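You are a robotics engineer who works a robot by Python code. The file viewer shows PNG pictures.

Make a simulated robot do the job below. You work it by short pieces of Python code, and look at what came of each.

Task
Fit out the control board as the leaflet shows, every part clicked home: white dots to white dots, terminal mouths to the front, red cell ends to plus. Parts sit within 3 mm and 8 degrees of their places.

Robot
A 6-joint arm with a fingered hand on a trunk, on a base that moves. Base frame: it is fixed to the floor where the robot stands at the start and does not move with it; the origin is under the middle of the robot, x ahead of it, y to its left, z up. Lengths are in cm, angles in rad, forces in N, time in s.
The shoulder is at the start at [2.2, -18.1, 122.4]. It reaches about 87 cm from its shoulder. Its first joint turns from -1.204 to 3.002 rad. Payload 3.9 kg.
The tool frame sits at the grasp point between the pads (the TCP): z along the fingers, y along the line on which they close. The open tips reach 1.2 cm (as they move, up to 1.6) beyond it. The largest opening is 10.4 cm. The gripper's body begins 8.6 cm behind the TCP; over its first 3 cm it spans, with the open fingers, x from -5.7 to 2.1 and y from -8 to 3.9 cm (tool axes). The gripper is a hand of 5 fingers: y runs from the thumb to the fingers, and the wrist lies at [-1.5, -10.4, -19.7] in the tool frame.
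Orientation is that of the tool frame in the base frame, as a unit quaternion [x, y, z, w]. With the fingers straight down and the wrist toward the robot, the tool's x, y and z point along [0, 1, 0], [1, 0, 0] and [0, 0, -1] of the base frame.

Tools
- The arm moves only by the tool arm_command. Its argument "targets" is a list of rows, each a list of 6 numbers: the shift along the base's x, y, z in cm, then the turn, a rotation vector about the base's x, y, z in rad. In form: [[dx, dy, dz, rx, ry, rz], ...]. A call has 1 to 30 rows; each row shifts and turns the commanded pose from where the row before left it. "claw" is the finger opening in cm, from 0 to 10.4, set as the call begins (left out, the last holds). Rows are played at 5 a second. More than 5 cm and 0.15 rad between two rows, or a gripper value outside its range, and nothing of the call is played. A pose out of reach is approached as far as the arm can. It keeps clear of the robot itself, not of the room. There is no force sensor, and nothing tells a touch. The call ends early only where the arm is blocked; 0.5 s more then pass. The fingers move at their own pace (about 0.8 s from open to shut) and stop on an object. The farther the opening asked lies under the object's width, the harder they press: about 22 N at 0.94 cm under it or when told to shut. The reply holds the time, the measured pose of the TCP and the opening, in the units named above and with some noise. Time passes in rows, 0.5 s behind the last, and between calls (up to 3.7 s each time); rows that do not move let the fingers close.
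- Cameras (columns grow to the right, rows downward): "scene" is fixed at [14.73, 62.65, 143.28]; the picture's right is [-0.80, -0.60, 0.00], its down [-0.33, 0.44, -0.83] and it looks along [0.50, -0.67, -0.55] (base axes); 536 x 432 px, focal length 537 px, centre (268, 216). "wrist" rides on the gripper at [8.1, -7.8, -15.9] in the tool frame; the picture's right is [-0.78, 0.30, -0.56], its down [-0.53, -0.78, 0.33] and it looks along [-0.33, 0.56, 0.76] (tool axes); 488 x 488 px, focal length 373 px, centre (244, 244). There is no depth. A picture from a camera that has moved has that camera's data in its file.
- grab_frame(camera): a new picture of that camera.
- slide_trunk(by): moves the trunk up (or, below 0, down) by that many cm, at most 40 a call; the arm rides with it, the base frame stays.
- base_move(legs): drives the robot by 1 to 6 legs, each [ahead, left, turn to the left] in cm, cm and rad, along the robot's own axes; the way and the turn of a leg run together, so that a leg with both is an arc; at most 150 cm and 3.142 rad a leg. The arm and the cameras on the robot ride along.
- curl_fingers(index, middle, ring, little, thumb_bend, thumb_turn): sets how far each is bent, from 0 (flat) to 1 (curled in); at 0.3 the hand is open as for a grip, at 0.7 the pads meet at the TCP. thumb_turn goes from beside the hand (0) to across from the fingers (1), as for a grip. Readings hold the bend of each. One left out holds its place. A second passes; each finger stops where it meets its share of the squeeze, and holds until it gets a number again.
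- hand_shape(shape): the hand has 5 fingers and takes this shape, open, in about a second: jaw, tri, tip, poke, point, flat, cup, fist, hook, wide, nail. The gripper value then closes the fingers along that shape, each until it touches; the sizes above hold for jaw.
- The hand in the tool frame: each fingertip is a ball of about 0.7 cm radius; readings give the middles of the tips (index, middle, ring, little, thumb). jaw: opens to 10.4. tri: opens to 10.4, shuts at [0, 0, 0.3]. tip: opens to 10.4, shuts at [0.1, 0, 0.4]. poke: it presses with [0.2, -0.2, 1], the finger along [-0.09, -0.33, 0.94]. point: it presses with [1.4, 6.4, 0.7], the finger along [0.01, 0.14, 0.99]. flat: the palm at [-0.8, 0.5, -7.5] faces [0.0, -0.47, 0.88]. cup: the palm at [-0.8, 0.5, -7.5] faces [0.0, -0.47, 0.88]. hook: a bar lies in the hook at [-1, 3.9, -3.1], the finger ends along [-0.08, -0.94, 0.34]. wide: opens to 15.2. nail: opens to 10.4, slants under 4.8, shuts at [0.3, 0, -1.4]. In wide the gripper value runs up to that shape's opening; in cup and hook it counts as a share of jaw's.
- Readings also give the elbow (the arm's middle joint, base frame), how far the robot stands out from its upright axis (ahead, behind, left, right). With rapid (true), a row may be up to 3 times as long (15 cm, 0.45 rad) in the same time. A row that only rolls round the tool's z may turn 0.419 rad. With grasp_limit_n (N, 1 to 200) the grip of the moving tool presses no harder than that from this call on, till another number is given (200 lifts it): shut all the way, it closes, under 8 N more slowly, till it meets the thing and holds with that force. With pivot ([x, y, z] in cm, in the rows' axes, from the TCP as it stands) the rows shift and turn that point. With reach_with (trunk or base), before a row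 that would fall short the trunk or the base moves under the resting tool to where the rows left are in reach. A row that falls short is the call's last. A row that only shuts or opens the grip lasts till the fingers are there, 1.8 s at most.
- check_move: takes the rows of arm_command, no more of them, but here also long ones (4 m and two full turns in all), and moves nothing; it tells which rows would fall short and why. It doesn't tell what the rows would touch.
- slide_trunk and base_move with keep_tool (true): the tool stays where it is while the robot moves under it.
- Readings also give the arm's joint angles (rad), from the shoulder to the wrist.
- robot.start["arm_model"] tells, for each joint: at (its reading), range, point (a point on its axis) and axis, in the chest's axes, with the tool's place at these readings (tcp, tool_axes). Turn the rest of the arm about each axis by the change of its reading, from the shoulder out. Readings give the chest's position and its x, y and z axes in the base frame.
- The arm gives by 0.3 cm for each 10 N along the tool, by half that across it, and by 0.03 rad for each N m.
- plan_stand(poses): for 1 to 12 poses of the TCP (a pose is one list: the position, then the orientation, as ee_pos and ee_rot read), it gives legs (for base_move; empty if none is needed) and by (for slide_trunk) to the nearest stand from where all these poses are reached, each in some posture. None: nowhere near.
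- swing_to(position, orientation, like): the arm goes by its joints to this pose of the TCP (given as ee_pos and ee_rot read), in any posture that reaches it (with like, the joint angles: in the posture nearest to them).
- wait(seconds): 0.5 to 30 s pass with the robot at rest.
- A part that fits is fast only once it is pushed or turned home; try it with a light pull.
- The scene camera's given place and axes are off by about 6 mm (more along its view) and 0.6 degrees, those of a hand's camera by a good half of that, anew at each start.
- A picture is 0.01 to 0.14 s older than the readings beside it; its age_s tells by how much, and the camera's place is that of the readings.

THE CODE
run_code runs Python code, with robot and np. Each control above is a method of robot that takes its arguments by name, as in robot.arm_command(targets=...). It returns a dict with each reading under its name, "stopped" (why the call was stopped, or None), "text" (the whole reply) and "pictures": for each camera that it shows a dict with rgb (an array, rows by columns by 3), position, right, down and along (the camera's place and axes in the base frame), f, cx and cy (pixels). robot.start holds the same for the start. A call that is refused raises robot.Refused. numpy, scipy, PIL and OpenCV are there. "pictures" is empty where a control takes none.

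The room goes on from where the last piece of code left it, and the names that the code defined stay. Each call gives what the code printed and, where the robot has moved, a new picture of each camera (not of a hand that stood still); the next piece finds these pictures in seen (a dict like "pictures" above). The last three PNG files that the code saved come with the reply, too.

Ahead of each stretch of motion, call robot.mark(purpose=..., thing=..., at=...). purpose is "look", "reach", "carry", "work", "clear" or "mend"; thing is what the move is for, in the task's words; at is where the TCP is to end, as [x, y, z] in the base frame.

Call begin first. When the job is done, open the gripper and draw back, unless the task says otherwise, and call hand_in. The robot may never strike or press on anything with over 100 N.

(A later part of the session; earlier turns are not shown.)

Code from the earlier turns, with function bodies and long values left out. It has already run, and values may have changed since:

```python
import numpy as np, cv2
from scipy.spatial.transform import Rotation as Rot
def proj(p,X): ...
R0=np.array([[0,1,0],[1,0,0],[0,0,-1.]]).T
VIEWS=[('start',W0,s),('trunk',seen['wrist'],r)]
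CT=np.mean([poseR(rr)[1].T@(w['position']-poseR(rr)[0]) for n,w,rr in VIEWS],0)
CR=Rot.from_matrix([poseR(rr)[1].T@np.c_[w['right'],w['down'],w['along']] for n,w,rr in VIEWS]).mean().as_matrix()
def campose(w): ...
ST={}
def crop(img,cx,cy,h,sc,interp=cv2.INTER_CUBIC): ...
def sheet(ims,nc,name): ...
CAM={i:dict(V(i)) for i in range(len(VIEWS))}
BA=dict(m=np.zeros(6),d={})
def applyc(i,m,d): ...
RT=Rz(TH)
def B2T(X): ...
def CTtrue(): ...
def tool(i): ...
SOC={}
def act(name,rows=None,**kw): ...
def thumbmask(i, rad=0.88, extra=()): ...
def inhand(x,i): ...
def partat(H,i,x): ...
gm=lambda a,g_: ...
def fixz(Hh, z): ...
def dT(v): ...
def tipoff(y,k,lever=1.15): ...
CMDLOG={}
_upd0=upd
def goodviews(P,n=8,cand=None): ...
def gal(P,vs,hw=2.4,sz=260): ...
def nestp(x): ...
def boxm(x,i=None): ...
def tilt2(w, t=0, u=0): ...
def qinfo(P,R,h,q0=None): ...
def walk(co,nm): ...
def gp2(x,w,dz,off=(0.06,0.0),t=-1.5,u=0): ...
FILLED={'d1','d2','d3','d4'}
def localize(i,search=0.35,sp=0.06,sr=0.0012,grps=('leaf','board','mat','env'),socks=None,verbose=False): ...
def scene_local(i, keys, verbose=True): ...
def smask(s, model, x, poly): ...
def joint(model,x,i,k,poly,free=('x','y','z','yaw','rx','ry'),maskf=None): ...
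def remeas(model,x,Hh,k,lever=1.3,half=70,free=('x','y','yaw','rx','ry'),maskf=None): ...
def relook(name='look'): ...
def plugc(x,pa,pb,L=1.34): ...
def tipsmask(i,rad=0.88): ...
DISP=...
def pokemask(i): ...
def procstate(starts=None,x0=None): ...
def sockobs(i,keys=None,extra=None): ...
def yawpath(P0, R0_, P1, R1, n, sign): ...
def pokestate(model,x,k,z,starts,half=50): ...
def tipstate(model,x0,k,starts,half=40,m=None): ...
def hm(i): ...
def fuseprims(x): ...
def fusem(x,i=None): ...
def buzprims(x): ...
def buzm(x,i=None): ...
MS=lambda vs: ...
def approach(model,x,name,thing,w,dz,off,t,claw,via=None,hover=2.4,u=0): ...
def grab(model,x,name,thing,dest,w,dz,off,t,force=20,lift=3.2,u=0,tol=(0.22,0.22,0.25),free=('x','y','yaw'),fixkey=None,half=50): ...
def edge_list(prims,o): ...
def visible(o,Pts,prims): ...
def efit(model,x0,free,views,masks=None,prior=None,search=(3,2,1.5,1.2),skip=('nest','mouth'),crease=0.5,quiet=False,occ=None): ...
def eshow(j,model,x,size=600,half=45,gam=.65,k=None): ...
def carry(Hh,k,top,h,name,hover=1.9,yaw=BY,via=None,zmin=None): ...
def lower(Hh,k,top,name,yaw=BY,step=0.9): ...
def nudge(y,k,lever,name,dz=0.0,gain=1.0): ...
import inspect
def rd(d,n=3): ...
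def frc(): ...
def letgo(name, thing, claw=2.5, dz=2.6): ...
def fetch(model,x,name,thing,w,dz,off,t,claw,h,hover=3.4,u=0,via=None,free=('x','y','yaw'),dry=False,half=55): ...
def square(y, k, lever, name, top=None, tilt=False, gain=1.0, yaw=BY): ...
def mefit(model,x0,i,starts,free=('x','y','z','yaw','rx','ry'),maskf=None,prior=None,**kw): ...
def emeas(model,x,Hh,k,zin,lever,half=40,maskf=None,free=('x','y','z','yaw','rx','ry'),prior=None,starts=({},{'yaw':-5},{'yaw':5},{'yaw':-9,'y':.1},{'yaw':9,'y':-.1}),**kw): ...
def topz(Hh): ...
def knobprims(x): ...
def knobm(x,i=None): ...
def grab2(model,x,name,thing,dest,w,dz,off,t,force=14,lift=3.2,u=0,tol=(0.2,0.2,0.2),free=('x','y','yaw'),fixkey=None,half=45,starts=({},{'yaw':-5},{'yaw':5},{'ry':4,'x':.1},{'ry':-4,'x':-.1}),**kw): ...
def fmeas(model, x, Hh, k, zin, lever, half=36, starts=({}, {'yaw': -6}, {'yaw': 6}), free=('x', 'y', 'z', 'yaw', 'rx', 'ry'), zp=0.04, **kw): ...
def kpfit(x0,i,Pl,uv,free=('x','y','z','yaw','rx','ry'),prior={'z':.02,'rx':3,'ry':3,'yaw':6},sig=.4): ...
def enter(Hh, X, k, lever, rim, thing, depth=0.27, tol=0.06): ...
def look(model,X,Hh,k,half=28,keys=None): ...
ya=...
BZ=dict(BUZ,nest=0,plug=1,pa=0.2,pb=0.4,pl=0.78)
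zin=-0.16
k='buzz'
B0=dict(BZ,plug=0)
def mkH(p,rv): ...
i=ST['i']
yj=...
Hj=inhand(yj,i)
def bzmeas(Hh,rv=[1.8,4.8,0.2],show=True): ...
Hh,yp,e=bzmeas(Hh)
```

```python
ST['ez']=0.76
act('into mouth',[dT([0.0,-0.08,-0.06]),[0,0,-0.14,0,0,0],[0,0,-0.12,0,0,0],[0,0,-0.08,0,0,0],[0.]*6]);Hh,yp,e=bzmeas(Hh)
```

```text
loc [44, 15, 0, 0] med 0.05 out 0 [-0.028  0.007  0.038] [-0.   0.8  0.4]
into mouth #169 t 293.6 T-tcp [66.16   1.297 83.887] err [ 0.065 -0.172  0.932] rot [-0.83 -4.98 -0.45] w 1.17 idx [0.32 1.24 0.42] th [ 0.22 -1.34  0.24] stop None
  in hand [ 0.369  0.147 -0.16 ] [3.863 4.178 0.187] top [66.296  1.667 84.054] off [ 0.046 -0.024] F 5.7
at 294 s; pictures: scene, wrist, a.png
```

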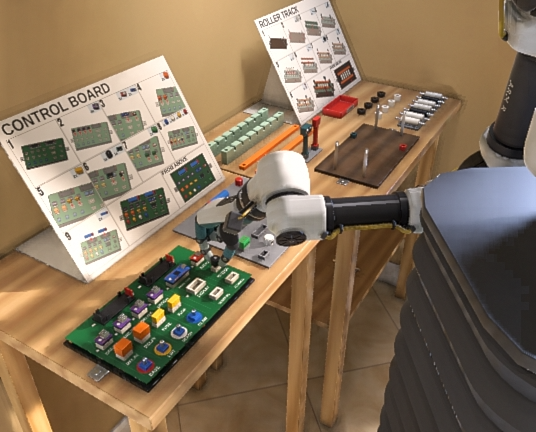

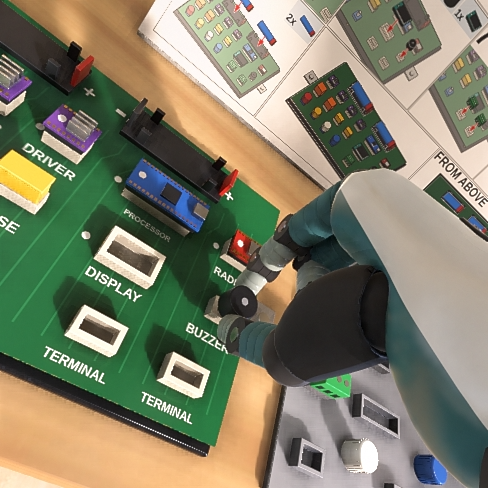

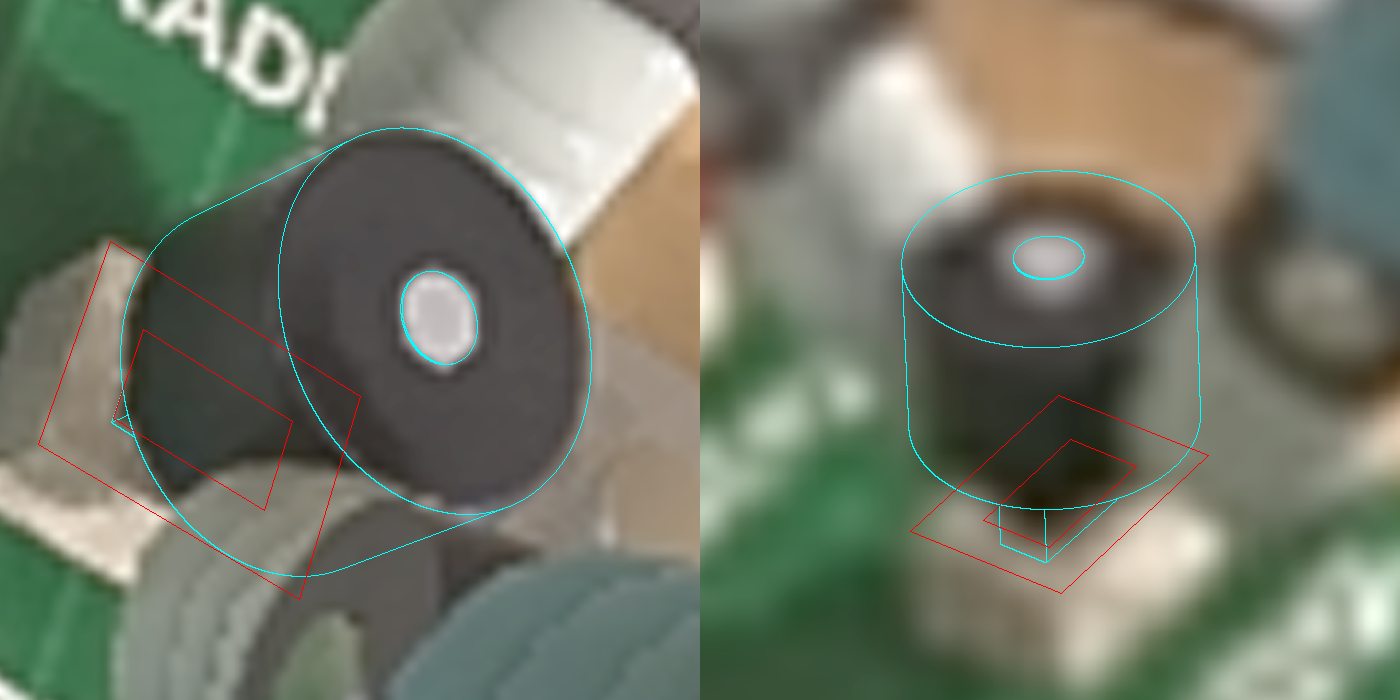

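```python
act('push',[dT([-0.02,0.07,-0.1]),[0,0,-0.22,0,0,0],[0.]*6],claw=0.0,grasp_limit_n=21);H2,yp,e=bzmeas(Hh)
if topz(Hh)<84.0:
    act('push',[[0,0,-0.3,0,0,0],[0,0,-0.3,0,0,0],[0,0,-0.2,0,0,0],[0.]*6]);H2,yp,e=bzmeas(Hh)
i=ST['i'];BA=dict(B0,x=SOC[k]['x'],y=SOC[k]['y'],z=83.53,rx=0,ry=0);ya=efit(buzm,BA,['z'],[i],masks={i:thumbmask(i)},search=(5,3,2,1.5));print(inhand(ya,i)[0])
```

```text
loc [44, 15, 0, 0] med 0.06 out 0 [ 0.025 -0.02  -0.021] [-0.2  0.6  0.8]
push #170 t 294.3 T-tcp [66.075  1.344 83.748] err [-0.    -0.194  1.113] rot [-0.82 -5.08 -0.44] w 1.12 idx [0.15 1.23 0.39] th [ 0.22 -1.34  0.24] stop None
  in hand [ 0.181  0.151 -0.16 ] [9.726 1.342 0.149] top [66.213  1.526 83.918] off [-0.033  0.034] F 11.8
  loc [43, 14, 0, 0] med 0.06 out 0 [-0.036  0.031  0.02 ] [-0.  -0.5  0. ]
push #171 t 295.2 T-tcp [66.12   1.499 83.226] err [ 0.044 -0.04   1.391] rot [-0.69 -5.16 -0.36] w 1.11 idx [0.15 1.23 0.39] th [ 0.17 -1.3   0.27] stop None
  in hand [ 0.176  0.245 -0.16 ] [5.975 3.998 0.094] top [66.351  1.675 83.406] off [0.108 0.06 ] F 21.0
Traceback (most recent call last):
  File "code250", line 4, in <module>
    i=ST['i'];BA=dict(B0,x=SOC[k]['x'],y=SOC[k]['y'],z=83.53,rx=0,ry=0);ya=efit(buzm,BA,['z'],[i],masks={i:thumbmask(i)},search=(5,3,2,1.5));print(inhand(ya,i)[0])
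                                                                                                           ~~~~~~~~~^^^
  File "code50", line 5, in thumbmask
    m=np.zeros((488,488),np.uint8);p,R=tool(i);f=np.array(VIEWS[i][2]['fingertips'])
                                       ~~~~^^^
  File "code40", line 24, in tool
    ct,cr=CTtrue();c,M=campose(CAM[i]);R=M@cr.T;return c-R@ct,R
          ~~~~~~^^
  File "code40", line 22, in CTtrue
    m=BA['m'];return CT+CR@m[:3],CR@Rot.from_rotvec(m[3:]).as_matrix()
      ~~^^^^^
KeyError: 'm'
at 295 s; pictures: scene, wrist, a.png
```

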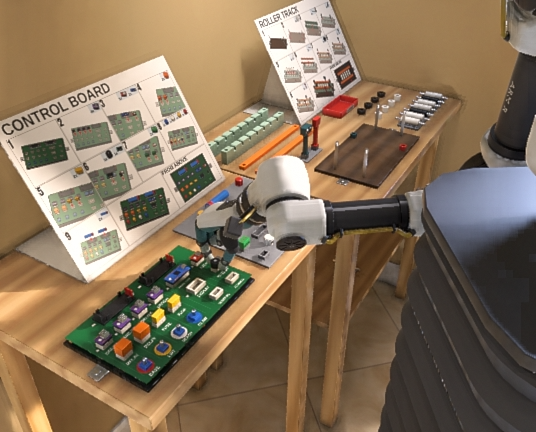

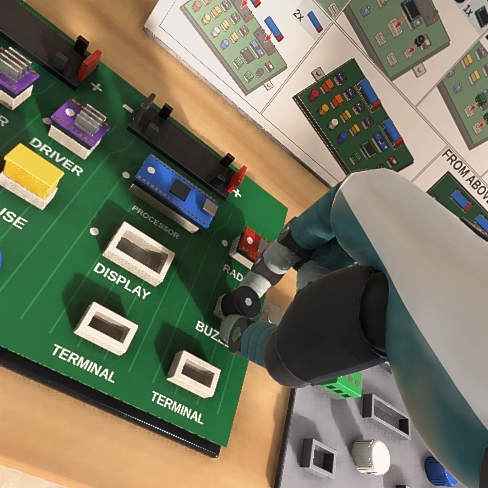

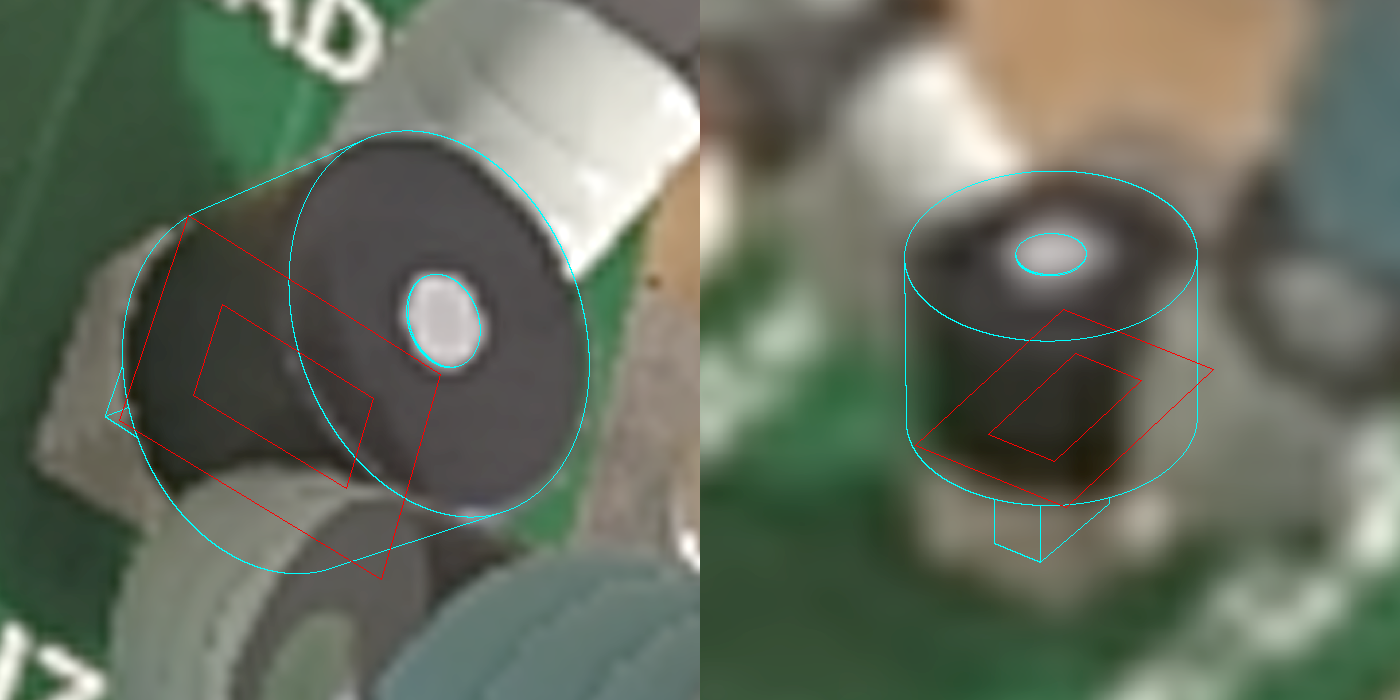

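```python
BZS=BA;del BA
import types,dis,builtins
G=globals();fs={n:f for n,f in G.items() if isinstance(f,types.FunctionType) and f.__code__.co_filename.startswith('code')}
def gnames(co):
    s={i_.argval for i_ in dis.get_instructions(co) if i_.opname=='LOAD_GLOBAL'}
    for c_ in co.co_consts:
        if isinstance(c_,types.CodeType):s|=gnames(c_)
    return s
use={}
for n,f in fs.items():
    for g_ in gnames(f.__code__):use.setdefault(g_,[]).append(n)
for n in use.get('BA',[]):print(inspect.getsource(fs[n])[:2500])
print({g_:(type(G.get(g_)).__name__) for g_ in use if not hasattr(builtins,g_) and not callable(G.get(g_)) and not isinstance(G.get(g_),types.ModuleType)})
print([n for n,v in G.items() if isinstance(v,dict) and 'm' in v])
```

```text
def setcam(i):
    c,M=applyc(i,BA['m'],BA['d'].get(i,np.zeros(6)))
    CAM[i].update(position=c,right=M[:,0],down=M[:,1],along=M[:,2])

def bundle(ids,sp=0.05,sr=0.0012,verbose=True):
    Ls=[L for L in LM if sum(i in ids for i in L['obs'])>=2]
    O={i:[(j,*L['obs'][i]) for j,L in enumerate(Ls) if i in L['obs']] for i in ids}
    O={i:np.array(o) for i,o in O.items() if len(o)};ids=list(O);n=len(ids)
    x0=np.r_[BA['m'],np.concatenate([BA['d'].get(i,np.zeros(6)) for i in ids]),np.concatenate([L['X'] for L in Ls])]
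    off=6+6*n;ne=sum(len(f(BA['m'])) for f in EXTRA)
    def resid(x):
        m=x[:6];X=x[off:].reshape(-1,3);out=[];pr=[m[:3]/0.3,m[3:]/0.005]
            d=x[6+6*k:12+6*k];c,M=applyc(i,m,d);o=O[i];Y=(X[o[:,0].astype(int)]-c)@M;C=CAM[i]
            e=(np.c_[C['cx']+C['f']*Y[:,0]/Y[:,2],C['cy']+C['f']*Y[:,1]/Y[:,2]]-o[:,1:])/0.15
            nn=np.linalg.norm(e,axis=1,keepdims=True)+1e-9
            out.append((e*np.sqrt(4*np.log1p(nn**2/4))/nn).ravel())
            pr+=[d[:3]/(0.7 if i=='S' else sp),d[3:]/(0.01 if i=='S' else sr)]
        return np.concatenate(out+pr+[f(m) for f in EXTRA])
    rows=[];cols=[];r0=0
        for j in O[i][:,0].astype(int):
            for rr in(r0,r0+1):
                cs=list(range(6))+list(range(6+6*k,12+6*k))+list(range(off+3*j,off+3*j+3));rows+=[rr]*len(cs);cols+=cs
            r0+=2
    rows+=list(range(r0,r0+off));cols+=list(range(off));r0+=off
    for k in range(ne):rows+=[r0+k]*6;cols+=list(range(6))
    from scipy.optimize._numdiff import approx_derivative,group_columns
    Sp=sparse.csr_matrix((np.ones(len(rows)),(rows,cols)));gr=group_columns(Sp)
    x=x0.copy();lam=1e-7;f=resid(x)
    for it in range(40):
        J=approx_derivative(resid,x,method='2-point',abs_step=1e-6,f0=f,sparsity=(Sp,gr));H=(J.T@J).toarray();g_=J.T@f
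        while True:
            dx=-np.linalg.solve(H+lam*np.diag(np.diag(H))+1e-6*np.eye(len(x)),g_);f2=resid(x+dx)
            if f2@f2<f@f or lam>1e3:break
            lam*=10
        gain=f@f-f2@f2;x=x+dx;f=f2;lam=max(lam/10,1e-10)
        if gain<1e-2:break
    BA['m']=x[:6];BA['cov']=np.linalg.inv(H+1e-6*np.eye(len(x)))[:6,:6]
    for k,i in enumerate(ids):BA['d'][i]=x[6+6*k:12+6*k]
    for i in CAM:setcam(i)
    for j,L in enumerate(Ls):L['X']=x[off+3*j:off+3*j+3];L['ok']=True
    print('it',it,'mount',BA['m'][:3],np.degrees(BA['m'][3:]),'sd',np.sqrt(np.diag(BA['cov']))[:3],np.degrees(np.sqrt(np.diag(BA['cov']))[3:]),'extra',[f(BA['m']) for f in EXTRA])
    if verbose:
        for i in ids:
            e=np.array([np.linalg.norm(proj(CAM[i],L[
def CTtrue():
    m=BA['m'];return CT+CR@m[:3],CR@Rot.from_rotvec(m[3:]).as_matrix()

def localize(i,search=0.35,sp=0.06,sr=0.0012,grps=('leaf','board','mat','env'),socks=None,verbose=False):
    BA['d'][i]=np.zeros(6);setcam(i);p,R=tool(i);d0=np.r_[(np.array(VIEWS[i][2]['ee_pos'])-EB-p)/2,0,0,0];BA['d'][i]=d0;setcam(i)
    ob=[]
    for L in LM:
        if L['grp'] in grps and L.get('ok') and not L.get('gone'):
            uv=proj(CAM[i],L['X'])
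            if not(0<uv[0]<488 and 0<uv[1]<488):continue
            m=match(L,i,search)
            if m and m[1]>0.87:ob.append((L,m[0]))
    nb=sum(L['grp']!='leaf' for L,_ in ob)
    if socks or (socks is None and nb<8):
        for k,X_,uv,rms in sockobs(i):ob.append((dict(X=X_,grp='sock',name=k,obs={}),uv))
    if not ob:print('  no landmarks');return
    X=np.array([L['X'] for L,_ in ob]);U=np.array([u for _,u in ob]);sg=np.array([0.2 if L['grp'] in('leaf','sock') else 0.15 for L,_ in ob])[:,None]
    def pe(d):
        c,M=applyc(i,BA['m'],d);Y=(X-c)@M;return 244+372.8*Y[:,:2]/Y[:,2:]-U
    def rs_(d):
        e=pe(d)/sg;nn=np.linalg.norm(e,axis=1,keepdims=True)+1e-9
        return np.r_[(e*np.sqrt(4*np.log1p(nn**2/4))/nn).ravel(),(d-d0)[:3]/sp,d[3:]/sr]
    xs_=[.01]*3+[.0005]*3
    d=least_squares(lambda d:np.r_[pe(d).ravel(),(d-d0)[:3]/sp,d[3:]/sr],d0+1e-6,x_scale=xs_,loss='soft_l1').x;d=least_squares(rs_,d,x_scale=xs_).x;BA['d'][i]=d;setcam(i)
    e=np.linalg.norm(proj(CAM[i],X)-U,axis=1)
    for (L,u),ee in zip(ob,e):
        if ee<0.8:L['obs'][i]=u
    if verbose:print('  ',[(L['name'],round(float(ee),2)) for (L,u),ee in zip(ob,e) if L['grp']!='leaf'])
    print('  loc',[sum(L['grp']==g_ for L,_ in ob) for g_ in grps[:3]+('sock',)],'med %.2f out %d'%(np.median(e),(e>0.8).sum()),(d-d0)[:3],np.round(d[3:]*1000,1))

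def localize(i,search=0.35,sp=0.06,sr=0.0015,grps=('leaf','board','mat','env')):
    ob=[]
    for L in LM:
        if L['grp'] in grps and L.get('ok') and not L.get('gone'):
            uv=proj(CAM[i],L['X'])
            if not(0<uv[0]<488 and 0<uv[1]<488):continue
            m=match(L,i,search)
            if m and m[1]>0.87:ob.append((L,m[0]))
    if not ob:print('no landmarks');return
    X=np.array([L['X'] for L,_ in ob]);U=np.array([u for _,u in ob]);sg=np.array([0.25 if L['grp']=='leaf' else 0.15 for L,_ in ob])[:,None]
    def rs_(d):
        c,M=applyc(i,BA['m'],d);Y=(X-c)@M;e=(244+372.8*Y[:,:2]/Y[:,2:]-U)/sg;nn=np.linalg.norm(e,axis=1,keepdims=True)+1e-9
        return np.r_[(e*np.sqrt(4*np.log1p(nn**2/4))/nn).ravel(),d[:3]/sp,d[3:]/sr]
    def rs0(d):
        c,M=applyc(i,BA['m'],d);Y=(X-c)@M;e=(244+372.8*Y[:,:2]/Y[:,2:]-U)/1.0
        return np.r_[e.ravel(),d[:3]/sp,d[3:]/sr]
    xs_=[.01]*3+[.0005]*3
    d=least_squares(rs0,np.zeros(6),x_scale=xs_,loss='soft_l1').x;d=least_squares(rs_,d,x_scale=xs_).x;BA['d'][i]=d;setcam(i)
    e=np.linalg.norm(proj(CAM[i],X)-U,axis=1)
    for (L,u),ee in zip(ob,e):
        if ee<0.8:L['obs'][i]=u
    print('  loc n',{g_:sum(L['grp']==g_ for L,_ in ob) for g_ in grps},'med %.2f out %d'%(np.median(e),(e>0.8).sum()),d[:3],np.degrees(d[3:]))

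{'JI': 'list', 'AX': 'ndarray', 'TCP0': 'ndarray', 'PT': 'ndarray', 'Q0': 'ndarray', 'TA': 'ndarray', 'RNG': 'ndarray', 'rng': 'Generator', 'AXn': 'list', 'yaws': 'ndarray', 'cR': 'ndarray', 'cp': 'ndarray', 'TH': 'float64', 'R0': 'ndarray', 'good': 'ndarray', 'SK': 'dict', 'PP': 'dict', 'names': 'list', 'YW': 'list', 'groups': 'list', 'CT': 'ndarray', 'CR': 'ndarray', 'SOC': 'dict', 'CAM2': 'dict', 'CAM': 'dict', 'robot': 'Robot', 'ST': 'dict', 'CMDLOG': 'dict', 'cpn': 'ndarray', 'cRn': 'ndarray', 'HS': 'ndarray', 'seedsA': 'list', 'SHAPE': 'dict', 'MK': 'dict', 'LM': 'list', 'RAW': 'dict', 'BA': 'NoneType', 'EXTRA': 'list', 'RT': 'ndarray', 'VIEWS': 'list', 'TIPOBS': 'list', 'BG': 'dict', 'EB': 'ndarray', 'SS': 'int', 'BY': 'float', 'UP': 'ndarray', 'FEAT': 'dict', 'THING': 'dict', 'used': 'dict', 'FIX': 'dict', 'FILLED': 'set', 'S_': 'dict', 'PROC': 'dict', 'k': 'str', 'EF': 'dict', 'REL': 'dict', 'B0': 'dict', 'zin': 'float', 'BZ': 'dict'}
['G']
at 295 s; pictures: none, as the robot has not moved
```

```python
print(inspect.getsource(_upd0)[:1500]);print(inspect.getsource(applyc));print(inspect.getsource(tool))
c_,M_=campose(CAM[171]);ct_=ST['R'].T@(c_-ST['p']);cr_=ST['R'].T@M_
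m_=np.r_[CR.T@(ct_-CT),Rot.from_matrix(CR.T@cr_).as_rotvec()];print(m_[:3],np.degrees(m_[3:]))
BA={'m':m_,'d':{}}
for j in (171,170,166,150,116):print(j,B2T(tool(j)[0]))
```

```text
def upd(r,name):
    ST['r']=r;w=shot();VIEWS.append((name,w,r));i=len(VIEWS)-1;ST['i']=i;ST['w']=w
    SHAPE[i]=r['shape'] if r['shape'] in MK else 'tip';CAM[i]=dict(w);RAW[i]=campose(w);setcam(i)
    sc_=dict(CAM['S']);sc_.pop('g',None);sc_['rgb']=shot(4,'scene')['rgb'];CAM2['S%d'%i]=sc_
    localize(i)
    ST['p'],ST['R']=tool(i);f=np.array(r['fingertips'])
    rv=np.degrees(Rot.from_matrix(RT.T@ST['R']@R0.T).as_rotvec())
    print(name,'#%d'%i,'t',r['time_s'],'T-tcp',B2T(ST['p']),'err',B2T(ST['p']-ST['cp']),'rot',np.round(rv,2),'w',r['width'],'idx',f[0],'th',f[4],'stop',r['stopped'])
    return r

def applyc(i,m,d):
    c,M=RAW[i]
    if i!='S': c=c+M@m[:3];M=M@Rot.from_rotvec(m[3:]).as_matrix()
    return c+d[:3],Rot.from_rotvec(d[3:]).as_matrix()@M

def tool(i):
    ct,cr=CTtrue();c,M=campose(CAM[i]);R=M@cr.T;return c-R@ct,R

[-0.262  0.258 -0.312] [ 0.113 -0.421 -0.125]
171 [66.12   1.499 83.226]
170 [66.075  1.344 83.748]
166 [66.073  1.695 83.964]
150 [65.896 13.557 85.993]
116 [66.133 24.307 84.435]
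at 295 s; pictures: none, as the robot has not moved
```

```python
i=ST['i'];ya=efit(buzm,BZS,['z'],[i],masks={i:thumbmask(i)},search=(5,3,2,1.5));print(inhand(ya,i)[0])
if ya['z']<83.66:
    letgo('off buz','buzzer',claw=2.7,dz=2.9);FILLED.add('buzz')
    i=ST['i'];ya=efit(buzm,BZS,['z'],[i],masks={i:tipsmask(i)},search=(5,3,2,1.5))
    scene_local(i,['disp','t1','t2'],False);yb=efit(buzm,ya,['x','y','rx','ry'],[i],masks={i:tipsmask(i)})
sheet([eshow(i,buzm,ya,700,34,.5,k=k),eshow('S%d'%i,buzm,ya,700,13,.5,k=k)],2,'a.png')
```

```text
E: z=83.523(0.01) cost 0.58 n 48
[ 0.253  0.161 -0.286]
  loc [51, 19, 0, 0] med 0.05 out 0 [-0.003  0.015  0.008] [ 2.1 -0.5 -0.6]
off buz #172 t 297.7 T-tcp [65.959  1.243 86.191] err [-0.117 -0.295  0.884] rot [-0.92 -4.83 -0.5 ] w 2.75 idx [0.06 2.11 0.37] th [-0.02 -2.18  0.34] stop None
  E: z=83.531(0.02) cost 0.50 n 62
  E: x=66.277(0.01) y=1.758(0.01) rx=0.924(1.15) ry=4.317(1.46) cost 0.36 n 64
at 298 s; pictures: scene, wrist, a.png
```

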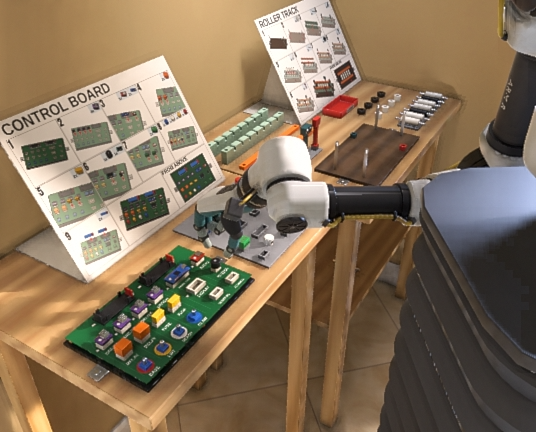

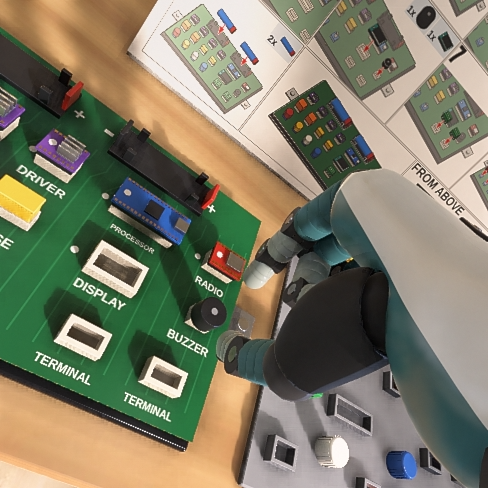

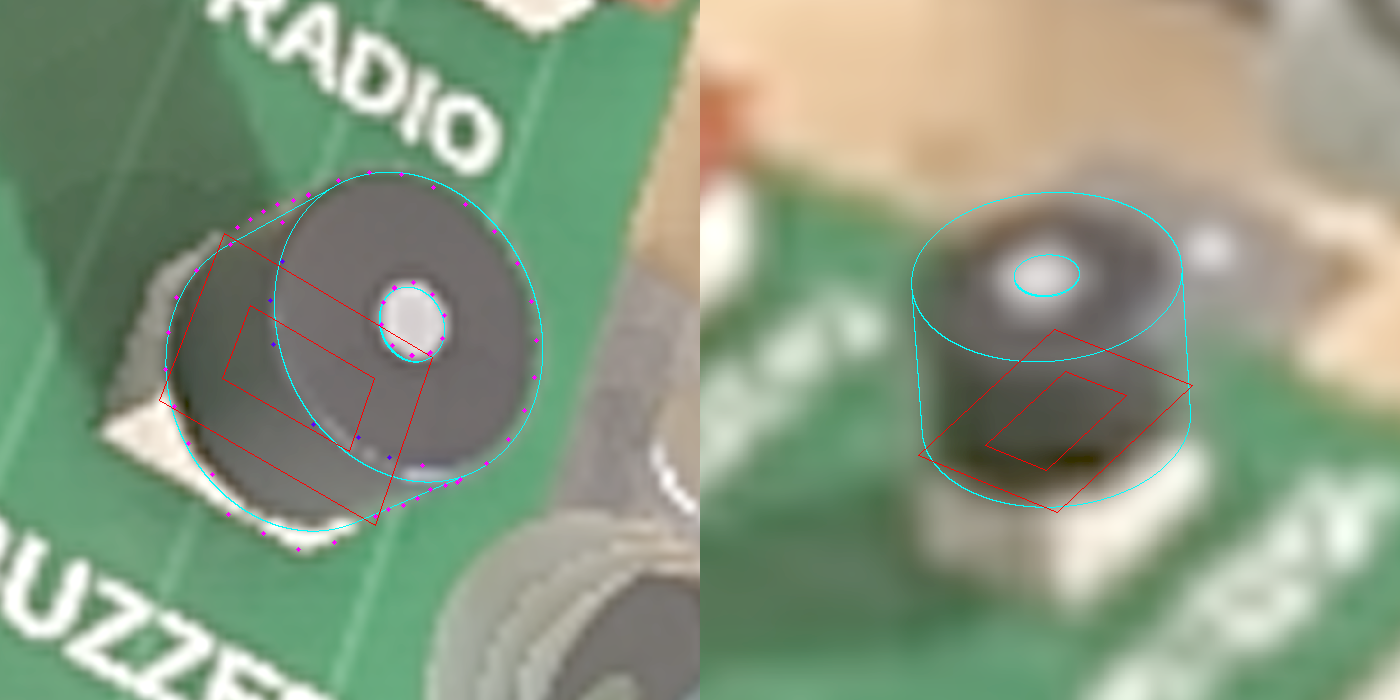

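```python
for j in list(range(8,110)):
    n,w,r=VIEWS[j];p,R=tool(j);f=np.array(r['fingertips']);rv=np.degrees(Rot.from_matrix(RT.T@R@R0.T).as_rotvec());ez=(p-CMDLOG[j][0])[2] if j in CMDLOG else np.nan
    print(j,n[:16],r['shape'],np.round(B2T(p),2).tolist(),np.round(rv,0).tolist(),'w',r['width'],f[0].tolist(),f[4].tolist(),'ez %.2f'%ez)
```

```text
] [0.01, -1.25, 0.32] ez nan
38 over d2 tip [70.26, 20.99, 84.73] [-1.0, -6.0, -2.0] w 1.01 [0.19, 1.07, 0.33] [0.1, -1.33, 0.29] ez nan
39 near d2 tip [70.37, 20.6, 83.73] [-1.0, -6.0, -1.0] w 1.01 [0.19, 1.07, 0.33] [0.1, -1.33, 0.29] ez nan
40 enter d2 tip [70.21, 20.68, 82.97] [-1.0, -6.0, -1.0] w 1.03 [0.07, 1.1, 0.43] [0.08, -1.33, 0.13] ez nan
41 home d2 tip [70.24, 20.63, 83.03] [-0.0, -6.0, -1.0] w 1.04 [0.07, 1.1, 0.43] [0.05, -1.37, 0.25] ez nan
42 push d2 tip [70.26, 20.72, 82.91] [-0.0, -6.0, -1.0] w 1.06 [0.08, 1.01, 0.42] [0.06, -1.25, 0.23] ez nan
43 regrip open tip [70.3, 20.69, 83.53] [-0.0, -6.0, -1.0] w 2.1 [-0.04, 1.81, 0.4] [0.23, -1.9, 0.28] ez nan
44 push d2 tip [70.32, 20.7, 83.56] [-0.0, -7.0, -1.0] w 1.27 [0.1, 1.22, 0.44] [-0.07, -1.52, 0.17] ez nan
45 pull d2 tip [70.22, 20.73, 83.99] [-0.0, -6.0, -1.0] w 0.99 [0.03, 0.88, 0.39] [0.03, -0.96, 0.23] ez nan
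46 pull d2 tip [70.25, 20.66, 84.11] [-0.0, -6.0, -1.0] w 0.61 [0.03, 0.88, 0.39] [0.13, -0.99, 0.15] ez nan
47 clear d2 tip [70.15, 20.73, 86.96] [-0.0, -6.0, -1.0] w 2.37 [-0.05, 1.97, 0.39] [0.01, -2.16, 0.35] ez nan
48 turn tip [70.39, 0.52, 86.92] [-1.0, -6.0, -21.0] w 2.37 [-0.05, 1.97, 0.39] [0.01, -2.16, 0.35] ez nan
49 over dB tip [66.09, -23.13, 84.54] [0.0, -3.0, -0.0] w 2.53 [0.09, 2.12, 0.46] [0.01, -2.19, 0.37] ez nan
50 at dB tip [66.02, -23.1, 82.2] [-0.0, -2.0, -0.0] w 2.53 [0.09, 2.12, 0.46] [0.01, -2.19, 0.37] ez nan
51 lift dB tip [66.05, -23.1, 85.33] [-0.0, -2.0, -0.0] w 1.28 [0.12, 1.17, 0.42] [0.03, -1.38, 0.18] ez nan
52 carry dB tip [69.78, -5.5, 86.32] [-2.0, -4.0, -31.0] w 1.28 [0.12, 1.17, 0.42] [0.12, -1.27, 0.17] ez nan
53 turn tip [70.27, 23.76, 86.34] [-1.0, -4.0, -1.0] w 1.17 [0.12, 1.17, 0.42] [0.06, -1.32, 0.31] ez nan
54 near d1 tip [70.21, 24.67, 83.83] [0.0, -3.0, -1.0] w 1.17 [0.12, 1.17, 0.42] [0.06, -1.32, 0.31] ez nan
55 enter d1 tip [70.38, 24.41, 83.38] [0.0, -4.0, -1.0] w 1.16 [0.03, 1.08, 0.4] [0.06, -1.32, 0.31] ez 0.74
56 slide d1 tip [70.33, 24.42, 83.02] [0.0, -3.0, -1.0] w 1.13 [0.03, 1.08, 0.4] [0.06, -1.32, 0.31] ez 0.36
57 push d1 tip [70.31, 24.5, 82.86] [0.0, -4.0, -1.0] w 1.13 [0.03, 1.08, 0.4] [-0.02, -1.31, 0.24] ez 0.84
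58 pull d1 tip [70.31, 24.47, 83.1] [0.0, -3.0, -1.0] w 1.12 [0.03, 1.08, 0.4] [-0.02, -1.31, 0.24] ez 0.26
59 regrip open tip [70.23, 24.28, 84.15] [0.0, -3.0, -1.0] w 1.98 [0.03, 1.73, 0.44] [0.1, -1.69, 0.35] ez 0.39
60 press d1 tip [70.43, 24.27, 83.9] [0.0, -4.0, -1.0] w 0.7 [0.18, 0.75, 0.42] [0.04, -1.15, 0.19] ez 0.91
61 pull d1 tip [70.41, 24.23, 84.08] [0.0, -3.0, -1.0] w 0.58 [0.18, 0.75, 0.42] [0.1, -1.21, 0.24] ez 0.14
62 clear d1 tip [70.25, 24.35, 85.82] [0.0, -3.0, -1.0] w 2.34 [0.05, 1.86, 0.42] [-0.05, -1.96, 0.31] ez 0.38
63 over d3 tip [70.25, 16.62, 84.96] [-0.0, -3.0, -0.0] w 0.0 [0.17, 0.32, 0.4] [-0.12, -0.85, 0.45] ez 0.33
64 press d3 tip [70.56, 16.55, 84.79] [-0.0, -3.0, -0.0] w 0.0 [0.23, 0.38, 0.45] [0.02, -0.75, 0.46] ez 1.13
65 press d4 tip [70.62, 12.85, 84.85] [0.0, -3.0, -0.0] w 0.0 [0.17, 0.44, 0.46] [-0.34, -0.28, 0.39] ez 1.10
66 to proc tip [72.71, 3.71, 85.84] [5.0, -4.0, -51.0] w 5.41 [0.01, 3.39, 0.4] [-0.05, -3.53, 0.28] ez 0.20
67 turn tip [68.77, -12.01, 85.82] [4.0, -5.0, -67.0] w 5.41 [0.01, 3.39, 0.4] [-0.05, -3.53, 0.28] ez 0.19
68 at proc tip [68.48, -12.28, 81.87] [5.0, -5.0, -67.0] w 5.07 [-0.05, 3.31, 0.35] [0.04, -3.3, 0.24] ez 0.28
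69 lift proc tip [68.39, -12.34, 84.98] [5.0, -5.0, -67.0] w 3.89 [0.01, 2.53, 0.43] [-0.08, -2.72, 0.28] ez 0.20
70 near proc tip [70.71, 7.13, 84.05] [1.0, -1.0, -90.0] w 3.85 [0.01, 2.53, 0.43] [-0.08, -2.72, 0.28] ez 0.32
71 align proc tip [70.28, 7.56, 83.59] [2.0, -3.0, -90.0] w 3.85 [0.01, 2.53, 0.43] [-0.08, -2.72, 0.28] ez 0.26
72 nudge proc tip [70.28, 7.56, 83.59] [2.0, -3.0, -90.0] w 3.85 [0.01, 2.53, 0.43] [-0.08, -2.72, 0.28] ez 0.25
73 look tip [70.28, 7.56, 83.59] [2.0, -3.0, -90.0] w 3.85 [0.01, 2.53, 0.43] [-0.08, -2.72, 0.28] ez 0.26
74 nudge proc tip [70.37, 7.57, 83.51] [2.0, -3.0, -90.0] w 3.85 [0.01, 2.53, 0.43] [-0.08, -2.72, 0.28] ez 0.27
75 enter proc tip [70.39, 7.58, 83.29] [2.0, -3.0, -90.0] w 3.85 [0.01, 2.53, 0.43] [0.03, -2.75, 0.32] ez 0.62
76 slide proc tip [70.44, 7.45, 83.0] [2.0, -3.0, -90.0] w 3.77 [-0.07, 2.51, 0.38] [0.09, -2.57, 0.25] ez 0.33
77 open proc tip [70.23, 7.45, 84.83] [2.0, -3.0, -90.0] w 5.09 [0.04, 3.29, 0.39] [-0.02, -3.29, 0.31] ez 0.26
78 level proc tip [70.43, 7.75, 84.65] [2.0, -4.0, -90.0] w 2.27 [0.14, 0.96, 0.28] [-0.01, -2.24, 0.28] ez 0.63
79 level proc tip [70.16, 7.81, 84.66] [2.0, -3.0, -90.0] w 1.33 [0.35, 0.7, 0.32] [0.11, -1.82, 0.28] ez 0.52
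80 press proc tip [70.34, 7.65, 84.38] [2.0, -3.0, -90.0] w 1.47 [0.23, 0.59, 0.2] [0.0, -1.95, 0.35] ez 0.94
81 relift proc tip [70.27, 7.84, 85.01] [2.0, -3.0, -90.0] w 1.09 [0.33, -0.29, -0.18] [0.11, -1.51, 0.18] ez 0.42
82 look tip [70.27, 7.83, 85.03] [2.0, -3.0, -90.0] w 1.09 [0.33, -0.29, -0.18] [0.11, -1.51, 0.18] ez 0.44
83 over proc tip [70.26, 7.16, 85.09] [2.0, -3.0, -90.0] w 0.43 [0.19, 0.31, 0.36] [-0.11, -2.11, 0.55] ez 0.63
84 poke poke [70.1, 7.01, 86.22] [2.0, -3.0, -90.0] w 0.02 [0.17, 0.23, 0.37] [1.19, 0.07, -3.79] ez 0.40
85 poke proc poke [70.11, 7.6, 84.57] [2.0, -4.0, -90.0] w 0.02 [0.37, -0.16, 0.21] [0.65, -0.45, -4.12] ez 0.65
86 drag proc poke [70.08, 7.41, 84.54] [2.0, -4.0, -90.0] w 0.02 [0.37, -0.16, 0.21] [0.65, -0.45, -4.12] ez 0.70
87 press proc poke [70.01, 7.57, 84.15] [2.0, -4.0, -90.0] w 0.02 [0.37, -0.16, 0.21] [0.65, -0.45, -4.12] ez 1.11
88 clear proc tip [70.05, 6.38, 86.76] [2.0, -3.0, -90.0] w 9.72 [0.03, 5.61, 0.3] [0.13, -5.6, 0.27] ez 0.22
89 over radio tip [70.25, -22.89, 84.34] [-2.0, -2.0, -90.0] w 3.01 [-0.03, 2.09, 0.39] [-0.07, -2.21, 0.33] ez 0.04
90 at radio tip [70.68, -22.67, 82.15] [-2.0, -2.0, -90.0] w 3.01 [-0.03, 2.09, 0.39] [-0.07, -2.21, 0.33] ez 0.25
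91 lift radio tip [70.39, -22.79, 85.31] [-2.0, -2.0, -90.0] w 2.18 [0.15, 1.65, 0.28] [-0.05, -1.6, 0.17] ez 0.24
92 near radio tip [70.14, 1.52, 83.87] [4.0, -4.0, 89.0] w 2.17 [0.15, 1.65, 0.28] [0.09, -1.58, 0.19] ez 0.24
93 align radio tip [70.29, 1.57, 83.68] [6.0, -2.0, 90.0] w 2.17 [0.15, 1.65, 0.28] [0.09, -1.58, 0.19] ez 0.32
94 enter radio tip [70.29, 1.69, 83.38] [6.0, -2.0, 90.0] w 2.21 [0.15, 1.65, 0.28] [0.09, -1.58, 0.19] ez 0.44
95 slide radio tip [70.38, 1.6, 83.29] [6.0, -2.0, 90.0] w 2.22 [0.15, 1.65, 0.28] [0.09, -1.58, 0.19] ez 0.41
96 reseat radio tip [70.3, 1.55, 83.27] [6.0, -2.0, 90.0] w 1.99 [-0.01, 1.57, 0.26] [0.05, -1.52, 0.38] ez 0.47
97 poke poke [70.22, 1.72, 85.24] [6.0, -2.0, 90.0] w 0.0 [0.22, 0.31, 0.44] [1.03, -0.1, -3.82] ez 0.23
98 right radio poke [70.52, 1.18, 84.83] [6.0, -2.0, 90.0] w 0.0 [0.31, -0.07, 0.37] [0.6, -0.26, -4.09] ez 0.49
99 press radio poke [70.66, 1.3, 84.52] [6.0, -3.0, 90.0] w 0.0 [0.34, -0.36, 0.14] [0.6, -0.26, -4.09] ez 1.08
100 relift radio poke [70.56, 1.72, 85.16] [6.0, -2.0, 90.0] w 0.0 [0.28, 0.35, 0.47] [0.6, -0.26, -4.09] ez 0.13
101 level radio poke [70.64, 1.58, 84.53] [6.0, -2.0, 90.0] w 0.0 [0.33, -0.15, 0.23] [0.6, -0.26, -4.09] ez 0.54
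102 press radio poke [70.74, 2.03, 84.41] [6.0, -3.0, 90.0] w 0.0 [0.22, -0.47, 0.13] [0.6, -0.26, -4.09] ez 1.22
103 rehover radio poke [70.18, 1.14, 86.25] [18.0, -2.0, -0.0] w 0.0 [0.26, -0.11, 0.33] [0.6, -0.26, -4.09] ez 0.25
104 tip tip [70.17, 1.15, 86.24] [18.0, -2.0, -0.0] w 9.51 [0.05, 5.61, 0.32] [0.0, -5.6, 0.32] ez 0.23
105 at radio tip [70.26, 1.38, 83.59] [17.0, -3.0, -2.0] w 2.44 [0.08, 1.79, 0.34] [0.03, -2.02, 0.23] ez 0.29
106 upright radio tip [70.27, 1.72, 84.51] [0.0, -3.0, -0.0] w 0.87 [0.25, 0.5, 0.17] [-0.02, -0.71, 0.16] ez 0.59
107 level radio tip [70.23, 1.75, 84.51] [0.0, -4.0, -0.0] w 0.91 [0.16, 0.59, 0.2] [-0.02, -0.71, 0.16] ez 0.78
108 press radio tip [70.23, 1.96, 84.04] [0.0, -4.0, -0.0] w 1.14 [0.23, 0.51, 0.15] [0.02, -0.86, 0.12] ez 0.83
109 clear radio tip [70.26, 1.25, 86.24] [0.0, -3.0, -0.0] w 2.48 [-0.01, 2.0, 0.4] [0.02, -2.02, 0.32] ez 0.29
at 298 s; pictures: none, as the robot has not moved
```

```python
for j in list(range(8,38)):
    n,w,r=VIEWS[j];p,R=tool(j);f=np.array(r['fingertips']);rv=np.degrees(Rot.from_matrix(RT.T@R@R0.T).as_rotvec())
    print(j,n[:16],np.round(B2T(p),2).tolist(),np.round(rv,0).tolist(),'w',r['width'],f[0].tolist(),f[4].tolist())
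P=[DISP['x'],DISP['y'],81.4];vs=goodviews(P,40);print(vs)
sheet(gal(P,vs[:20:2],2.8,330),5,'a.png')
```

```text
8 over dA [72.0, -26.66, 89.05] [-0.0, 0.0, -1.0] w 3.2 [0.02, 2.21, 0.4] [0.02, -2.39, 0.34]
9 at dA [70.57, -27.33, 81.95] [-0.0, -0.0, -0.0] w 3.2 [0.02, 2.21, 0.4] [0.02, -2.39, 0.34]
10 grip dA [70.58, -27.33, 81.98] [-0.0, -0.0, -0.0] w 1.31 [0.21, 1.06, 0.4] [0.04, -1.41, 0.16]
11 lift dA [70.48, -27.42, 86.32] [-0.0, -0.0, -0.0] w 1.05 [0.09, 0.94, 0.39] [0.04, -1.41, 0.16]
12 carry dA [69.58, 0.01, 86.38] [-0.0, -4.0, -17.0] w 1.05 [0.09, 0.94, 0.39] [0.04, -1.41, 0.16]
13 turn [70.37, 13.75, 86.37] [0.0, -4.0, -3.0] w 0.97 [0.09, 0.94, 0.39] [0.1, -1.48, 0.3]
14 hover d4 [70.3, 13.29, 84.12] [1.0, -3.0, 0.0] w 0.97 [0.09, 0.94, 0.39] [0.1, -1.48, 0.3]
15 insert d4 [70.3, 13.32, 82.85] [0.0, -3.0, 0.0] w 0.97 [0.09, 0.94, 0.39] [0.04, -1.29, 0.18]
16 push d4 [70.28, 13.32, 82.8] [1.0, -3.0, 0.0] w 1.04 [0.09, 0.94, 0.39] [0.04, -1.29, 0.18]
17 pull d4 [70.32, 13.26, 82.88] [1.0, -3.0, 0.0] w 0.99 [0.09, 0.94, 0.39] [0.04, -1.29, 0.18]
18 pull2 d4 [70.38, 13.27, 82.95] [0.0, -3.0, 0.0] w 0.95 [0.09, 0.94, 0.39] [0.05, -1.39, 0.22]
19 clear d4 [70.27, 13.28, 85.92] [1.0, -3.0, 0.0] w 2.55 [0.03, 2.02, 0.4] [0.03, -1.93, 0.28]
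20 over dC [61.79, -23.72, 84.96] [0.0, -0.0, 180.0] w 2.98 [0.02, 2.16, 0.43] [0.05, -2.31, 0.39]
21 at dC [61.51, -23.62, 82.24] [-0.0, 0.0, 180.0] w 2.98 [0.02, 2.16, 0.43] [0.05, -2.31, 0.39]
22 lift dC [61.58, -23.34, 85.07] [0.0, 1.0, 180.0] w 1.27 [0.1, 1.03, 0.36] [-0.02, -1.4, 0.19]
23 hover d3 [70.26, 16.87, 84.91] [2.0, -4.0, -2.0] w 1.27 [0.1, 1.03, 0.36] [0.1, -1.48, 0.17]
24 near d3 [70.29, 16.72, 84.09] [2.0, -4.0, -0.0] w 1.27 [0.1, 1.03, 0.36] [0.1, -1.48, 0.17]
25 enter d3 [70.33, 16.77, 83.31] [2.0, -4.0, -0.0] w 1.26 [0.13, 1.18, 0.37] [0.1, -1.48, 0.17]
26 slide d3 [70.28, 16.89, 83.05] [2.0, -4.0, -0.0] w 1.24 [0.13, 1.18, 0.37] [0.05, -1.46, 0.21]
27 push d3 [70.25, 16.87, 82.8] [2.0, -4.0, -0.0] w 1.24 [0.13, 1.18, 0.37] [0.15, -1.36, 0.23]
28 pull d3 [70.28, 16.94, 83.25] [2.0, -4.0, -0.0] w 1.17 [0.13, 1.18, 0.37] [0.09, -1.44, 0.19]
29 repush d3 [70.31, 16.82, 82.81] [2.0, -4.0, -0.0] w 0.97 [0.06, 0.98, 0.32] [0.08, -1.22, 0.16]
30 pull d3 [70.35, 16.76, 82.92] [2.0, -4.0, -0.0] w 0.89 [0.06, 0.98, 0.32] [0.2, -1.28, 0.24]
31 pull2 d3 [70.39, 16.8, 83.38] [2.0, -4.0, -0.0] w 0.89 [0.1, 0.92, 0.39] [0.3, -1.44, 0.21]
32 repush2 d3 [70.31, 16.84, 82.8] [2.0, -4.0, -0.0] w 0.89 [0.07, 1.02, 0.33] [0.06, -1.21, 0.25]
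33 pull d3 [70.25, 16.81, 82.88] [2.0, -4.0, -0.0] w 0.88 [0.07, 1.02, 0.33] [0.15, -1.2, 0.17]
34 clear d3 [70.29, 16.79, 85.55] [2.0, -4.0, -0.0] w 2.29 [0.03, 2.11, 0.39] [-0.05, -2.0, 0.29]
35 over dD [61.52, -6.93, 84.44] [-0.0, -4.0, -0.0] w 2.54 [0.06, 2.17, 0.41] [0.01, -2.27, 0.28]
36 at dD [61.75, -6.96, 82.07] [0.0, -3.0, -0.0] w 2.54 [0.06, 2.17, 0.41] [0.01, -2.27, 0.28]
37 lift dD [61.71, -7.19, 85.2] [0.0, -3.0, -0.0] w 0.94 [0.19, 1.07, 0.33] [0.01, -1.25, 0.32]
[90, 89, 91, 9, 10, 11, 147, 50, 68, 8, 49, 148, 51, 69, 146, 67, 159, 158, 136, 160, 135, 157, 137, 134, 138, 149, 161, 126, 70, 76, 75, 74, 71, 73, 72, 83, 87, 86, 80, 77]
at 298 s; pictures: a.png
```

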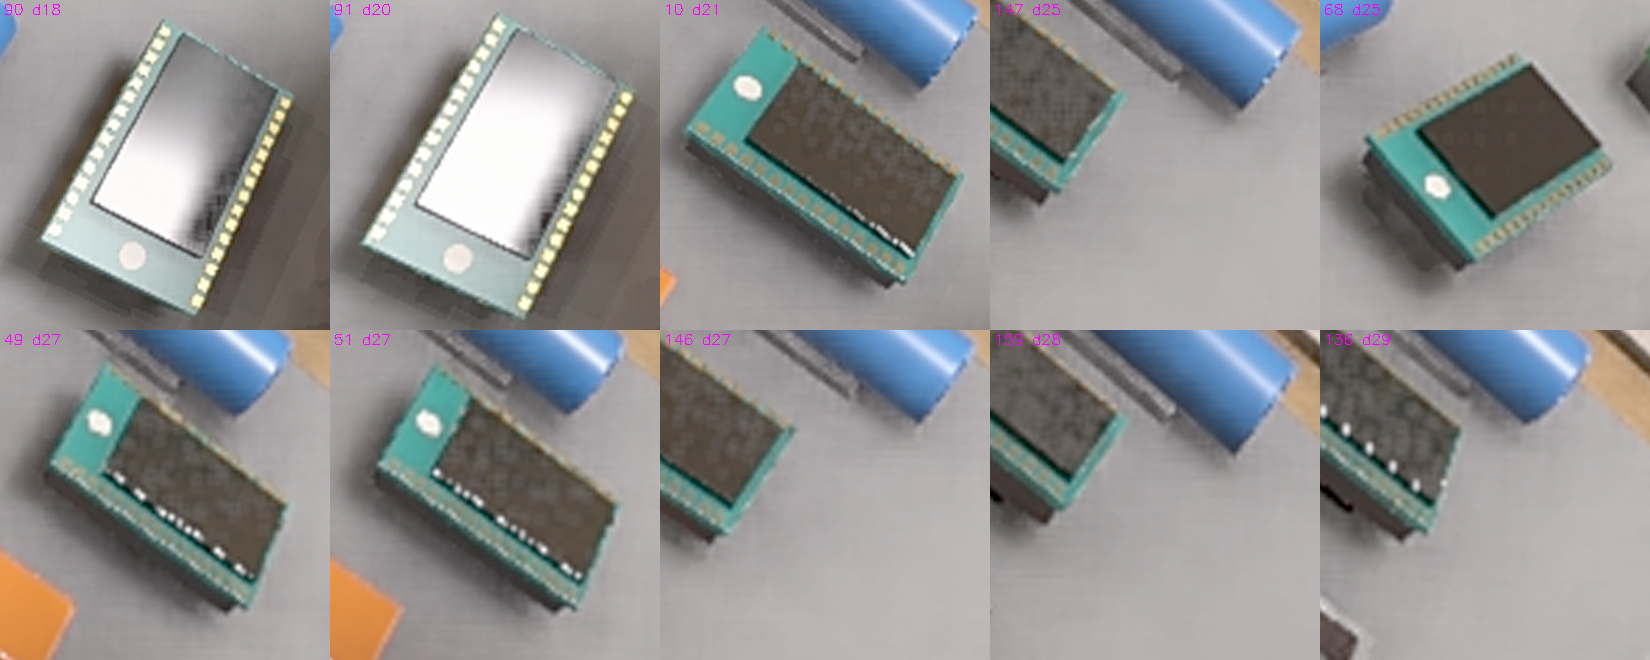

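```python
def hc(j,h=40,sz=270):
    im=np.ascontiguousarray(gm(crop(CAM[j]['rgb'],243,308,h,sz/(2*h)),.6));cv2.putText(im,'%d %s'%(j,VIEWS[j][0][:12]),(3,14),0,.5,(255,0,255),1)
    ct,cr=CTtrue();p,R=tool(j)
    for z in(-.5,0,.5):
        u=(proj(CAM[j],p+R@[0.08,0.17,z])-[243,308]+h)*sz/(2*h);cv2.circle(im,tuple(int(q) for q in u),2,(0,255,255) if z else (255,0,0),-1)
    return im
sheet([hc(j) for j in(90,91,92,93,94,96,50,51,53,54,55,56,21,22,24,25,26,27)],6,'a.png')
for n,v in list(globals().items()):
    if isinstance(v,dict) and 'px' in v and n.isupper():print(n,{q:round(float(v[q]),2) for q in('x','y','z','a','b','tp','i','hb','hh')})
```

```text
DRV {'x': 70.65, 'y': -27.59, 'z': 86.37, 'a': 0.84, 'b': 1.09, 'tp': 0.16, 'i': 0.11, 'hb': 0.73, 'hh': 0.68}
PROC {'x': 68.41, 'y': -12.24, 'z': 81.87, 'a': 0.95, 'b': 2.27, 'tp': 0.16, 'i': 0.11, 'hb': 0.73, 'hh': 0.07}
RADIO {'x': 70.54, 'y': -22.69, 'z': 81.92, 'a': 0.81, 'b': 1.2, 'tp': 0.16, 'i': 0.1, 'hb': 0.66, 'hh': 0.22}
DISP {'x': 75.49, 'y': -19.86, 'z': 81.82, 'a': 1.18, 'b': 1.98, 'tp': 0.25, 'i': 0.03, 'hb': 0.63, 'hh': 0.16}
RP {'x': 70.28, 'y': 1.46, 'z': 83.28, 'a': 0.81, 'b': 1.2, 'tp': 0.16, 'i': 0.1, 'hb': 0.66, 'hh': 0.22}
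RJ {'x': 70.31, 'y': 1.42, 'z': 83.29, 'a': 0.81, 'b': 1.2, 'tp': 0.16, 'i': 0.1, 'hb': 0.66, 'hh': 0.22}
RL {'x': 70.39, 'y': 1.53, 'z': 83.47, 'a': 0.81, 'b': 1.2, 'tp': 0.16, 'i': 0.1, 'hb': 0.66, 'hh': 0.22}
at 298 s; pictures: a.png
```

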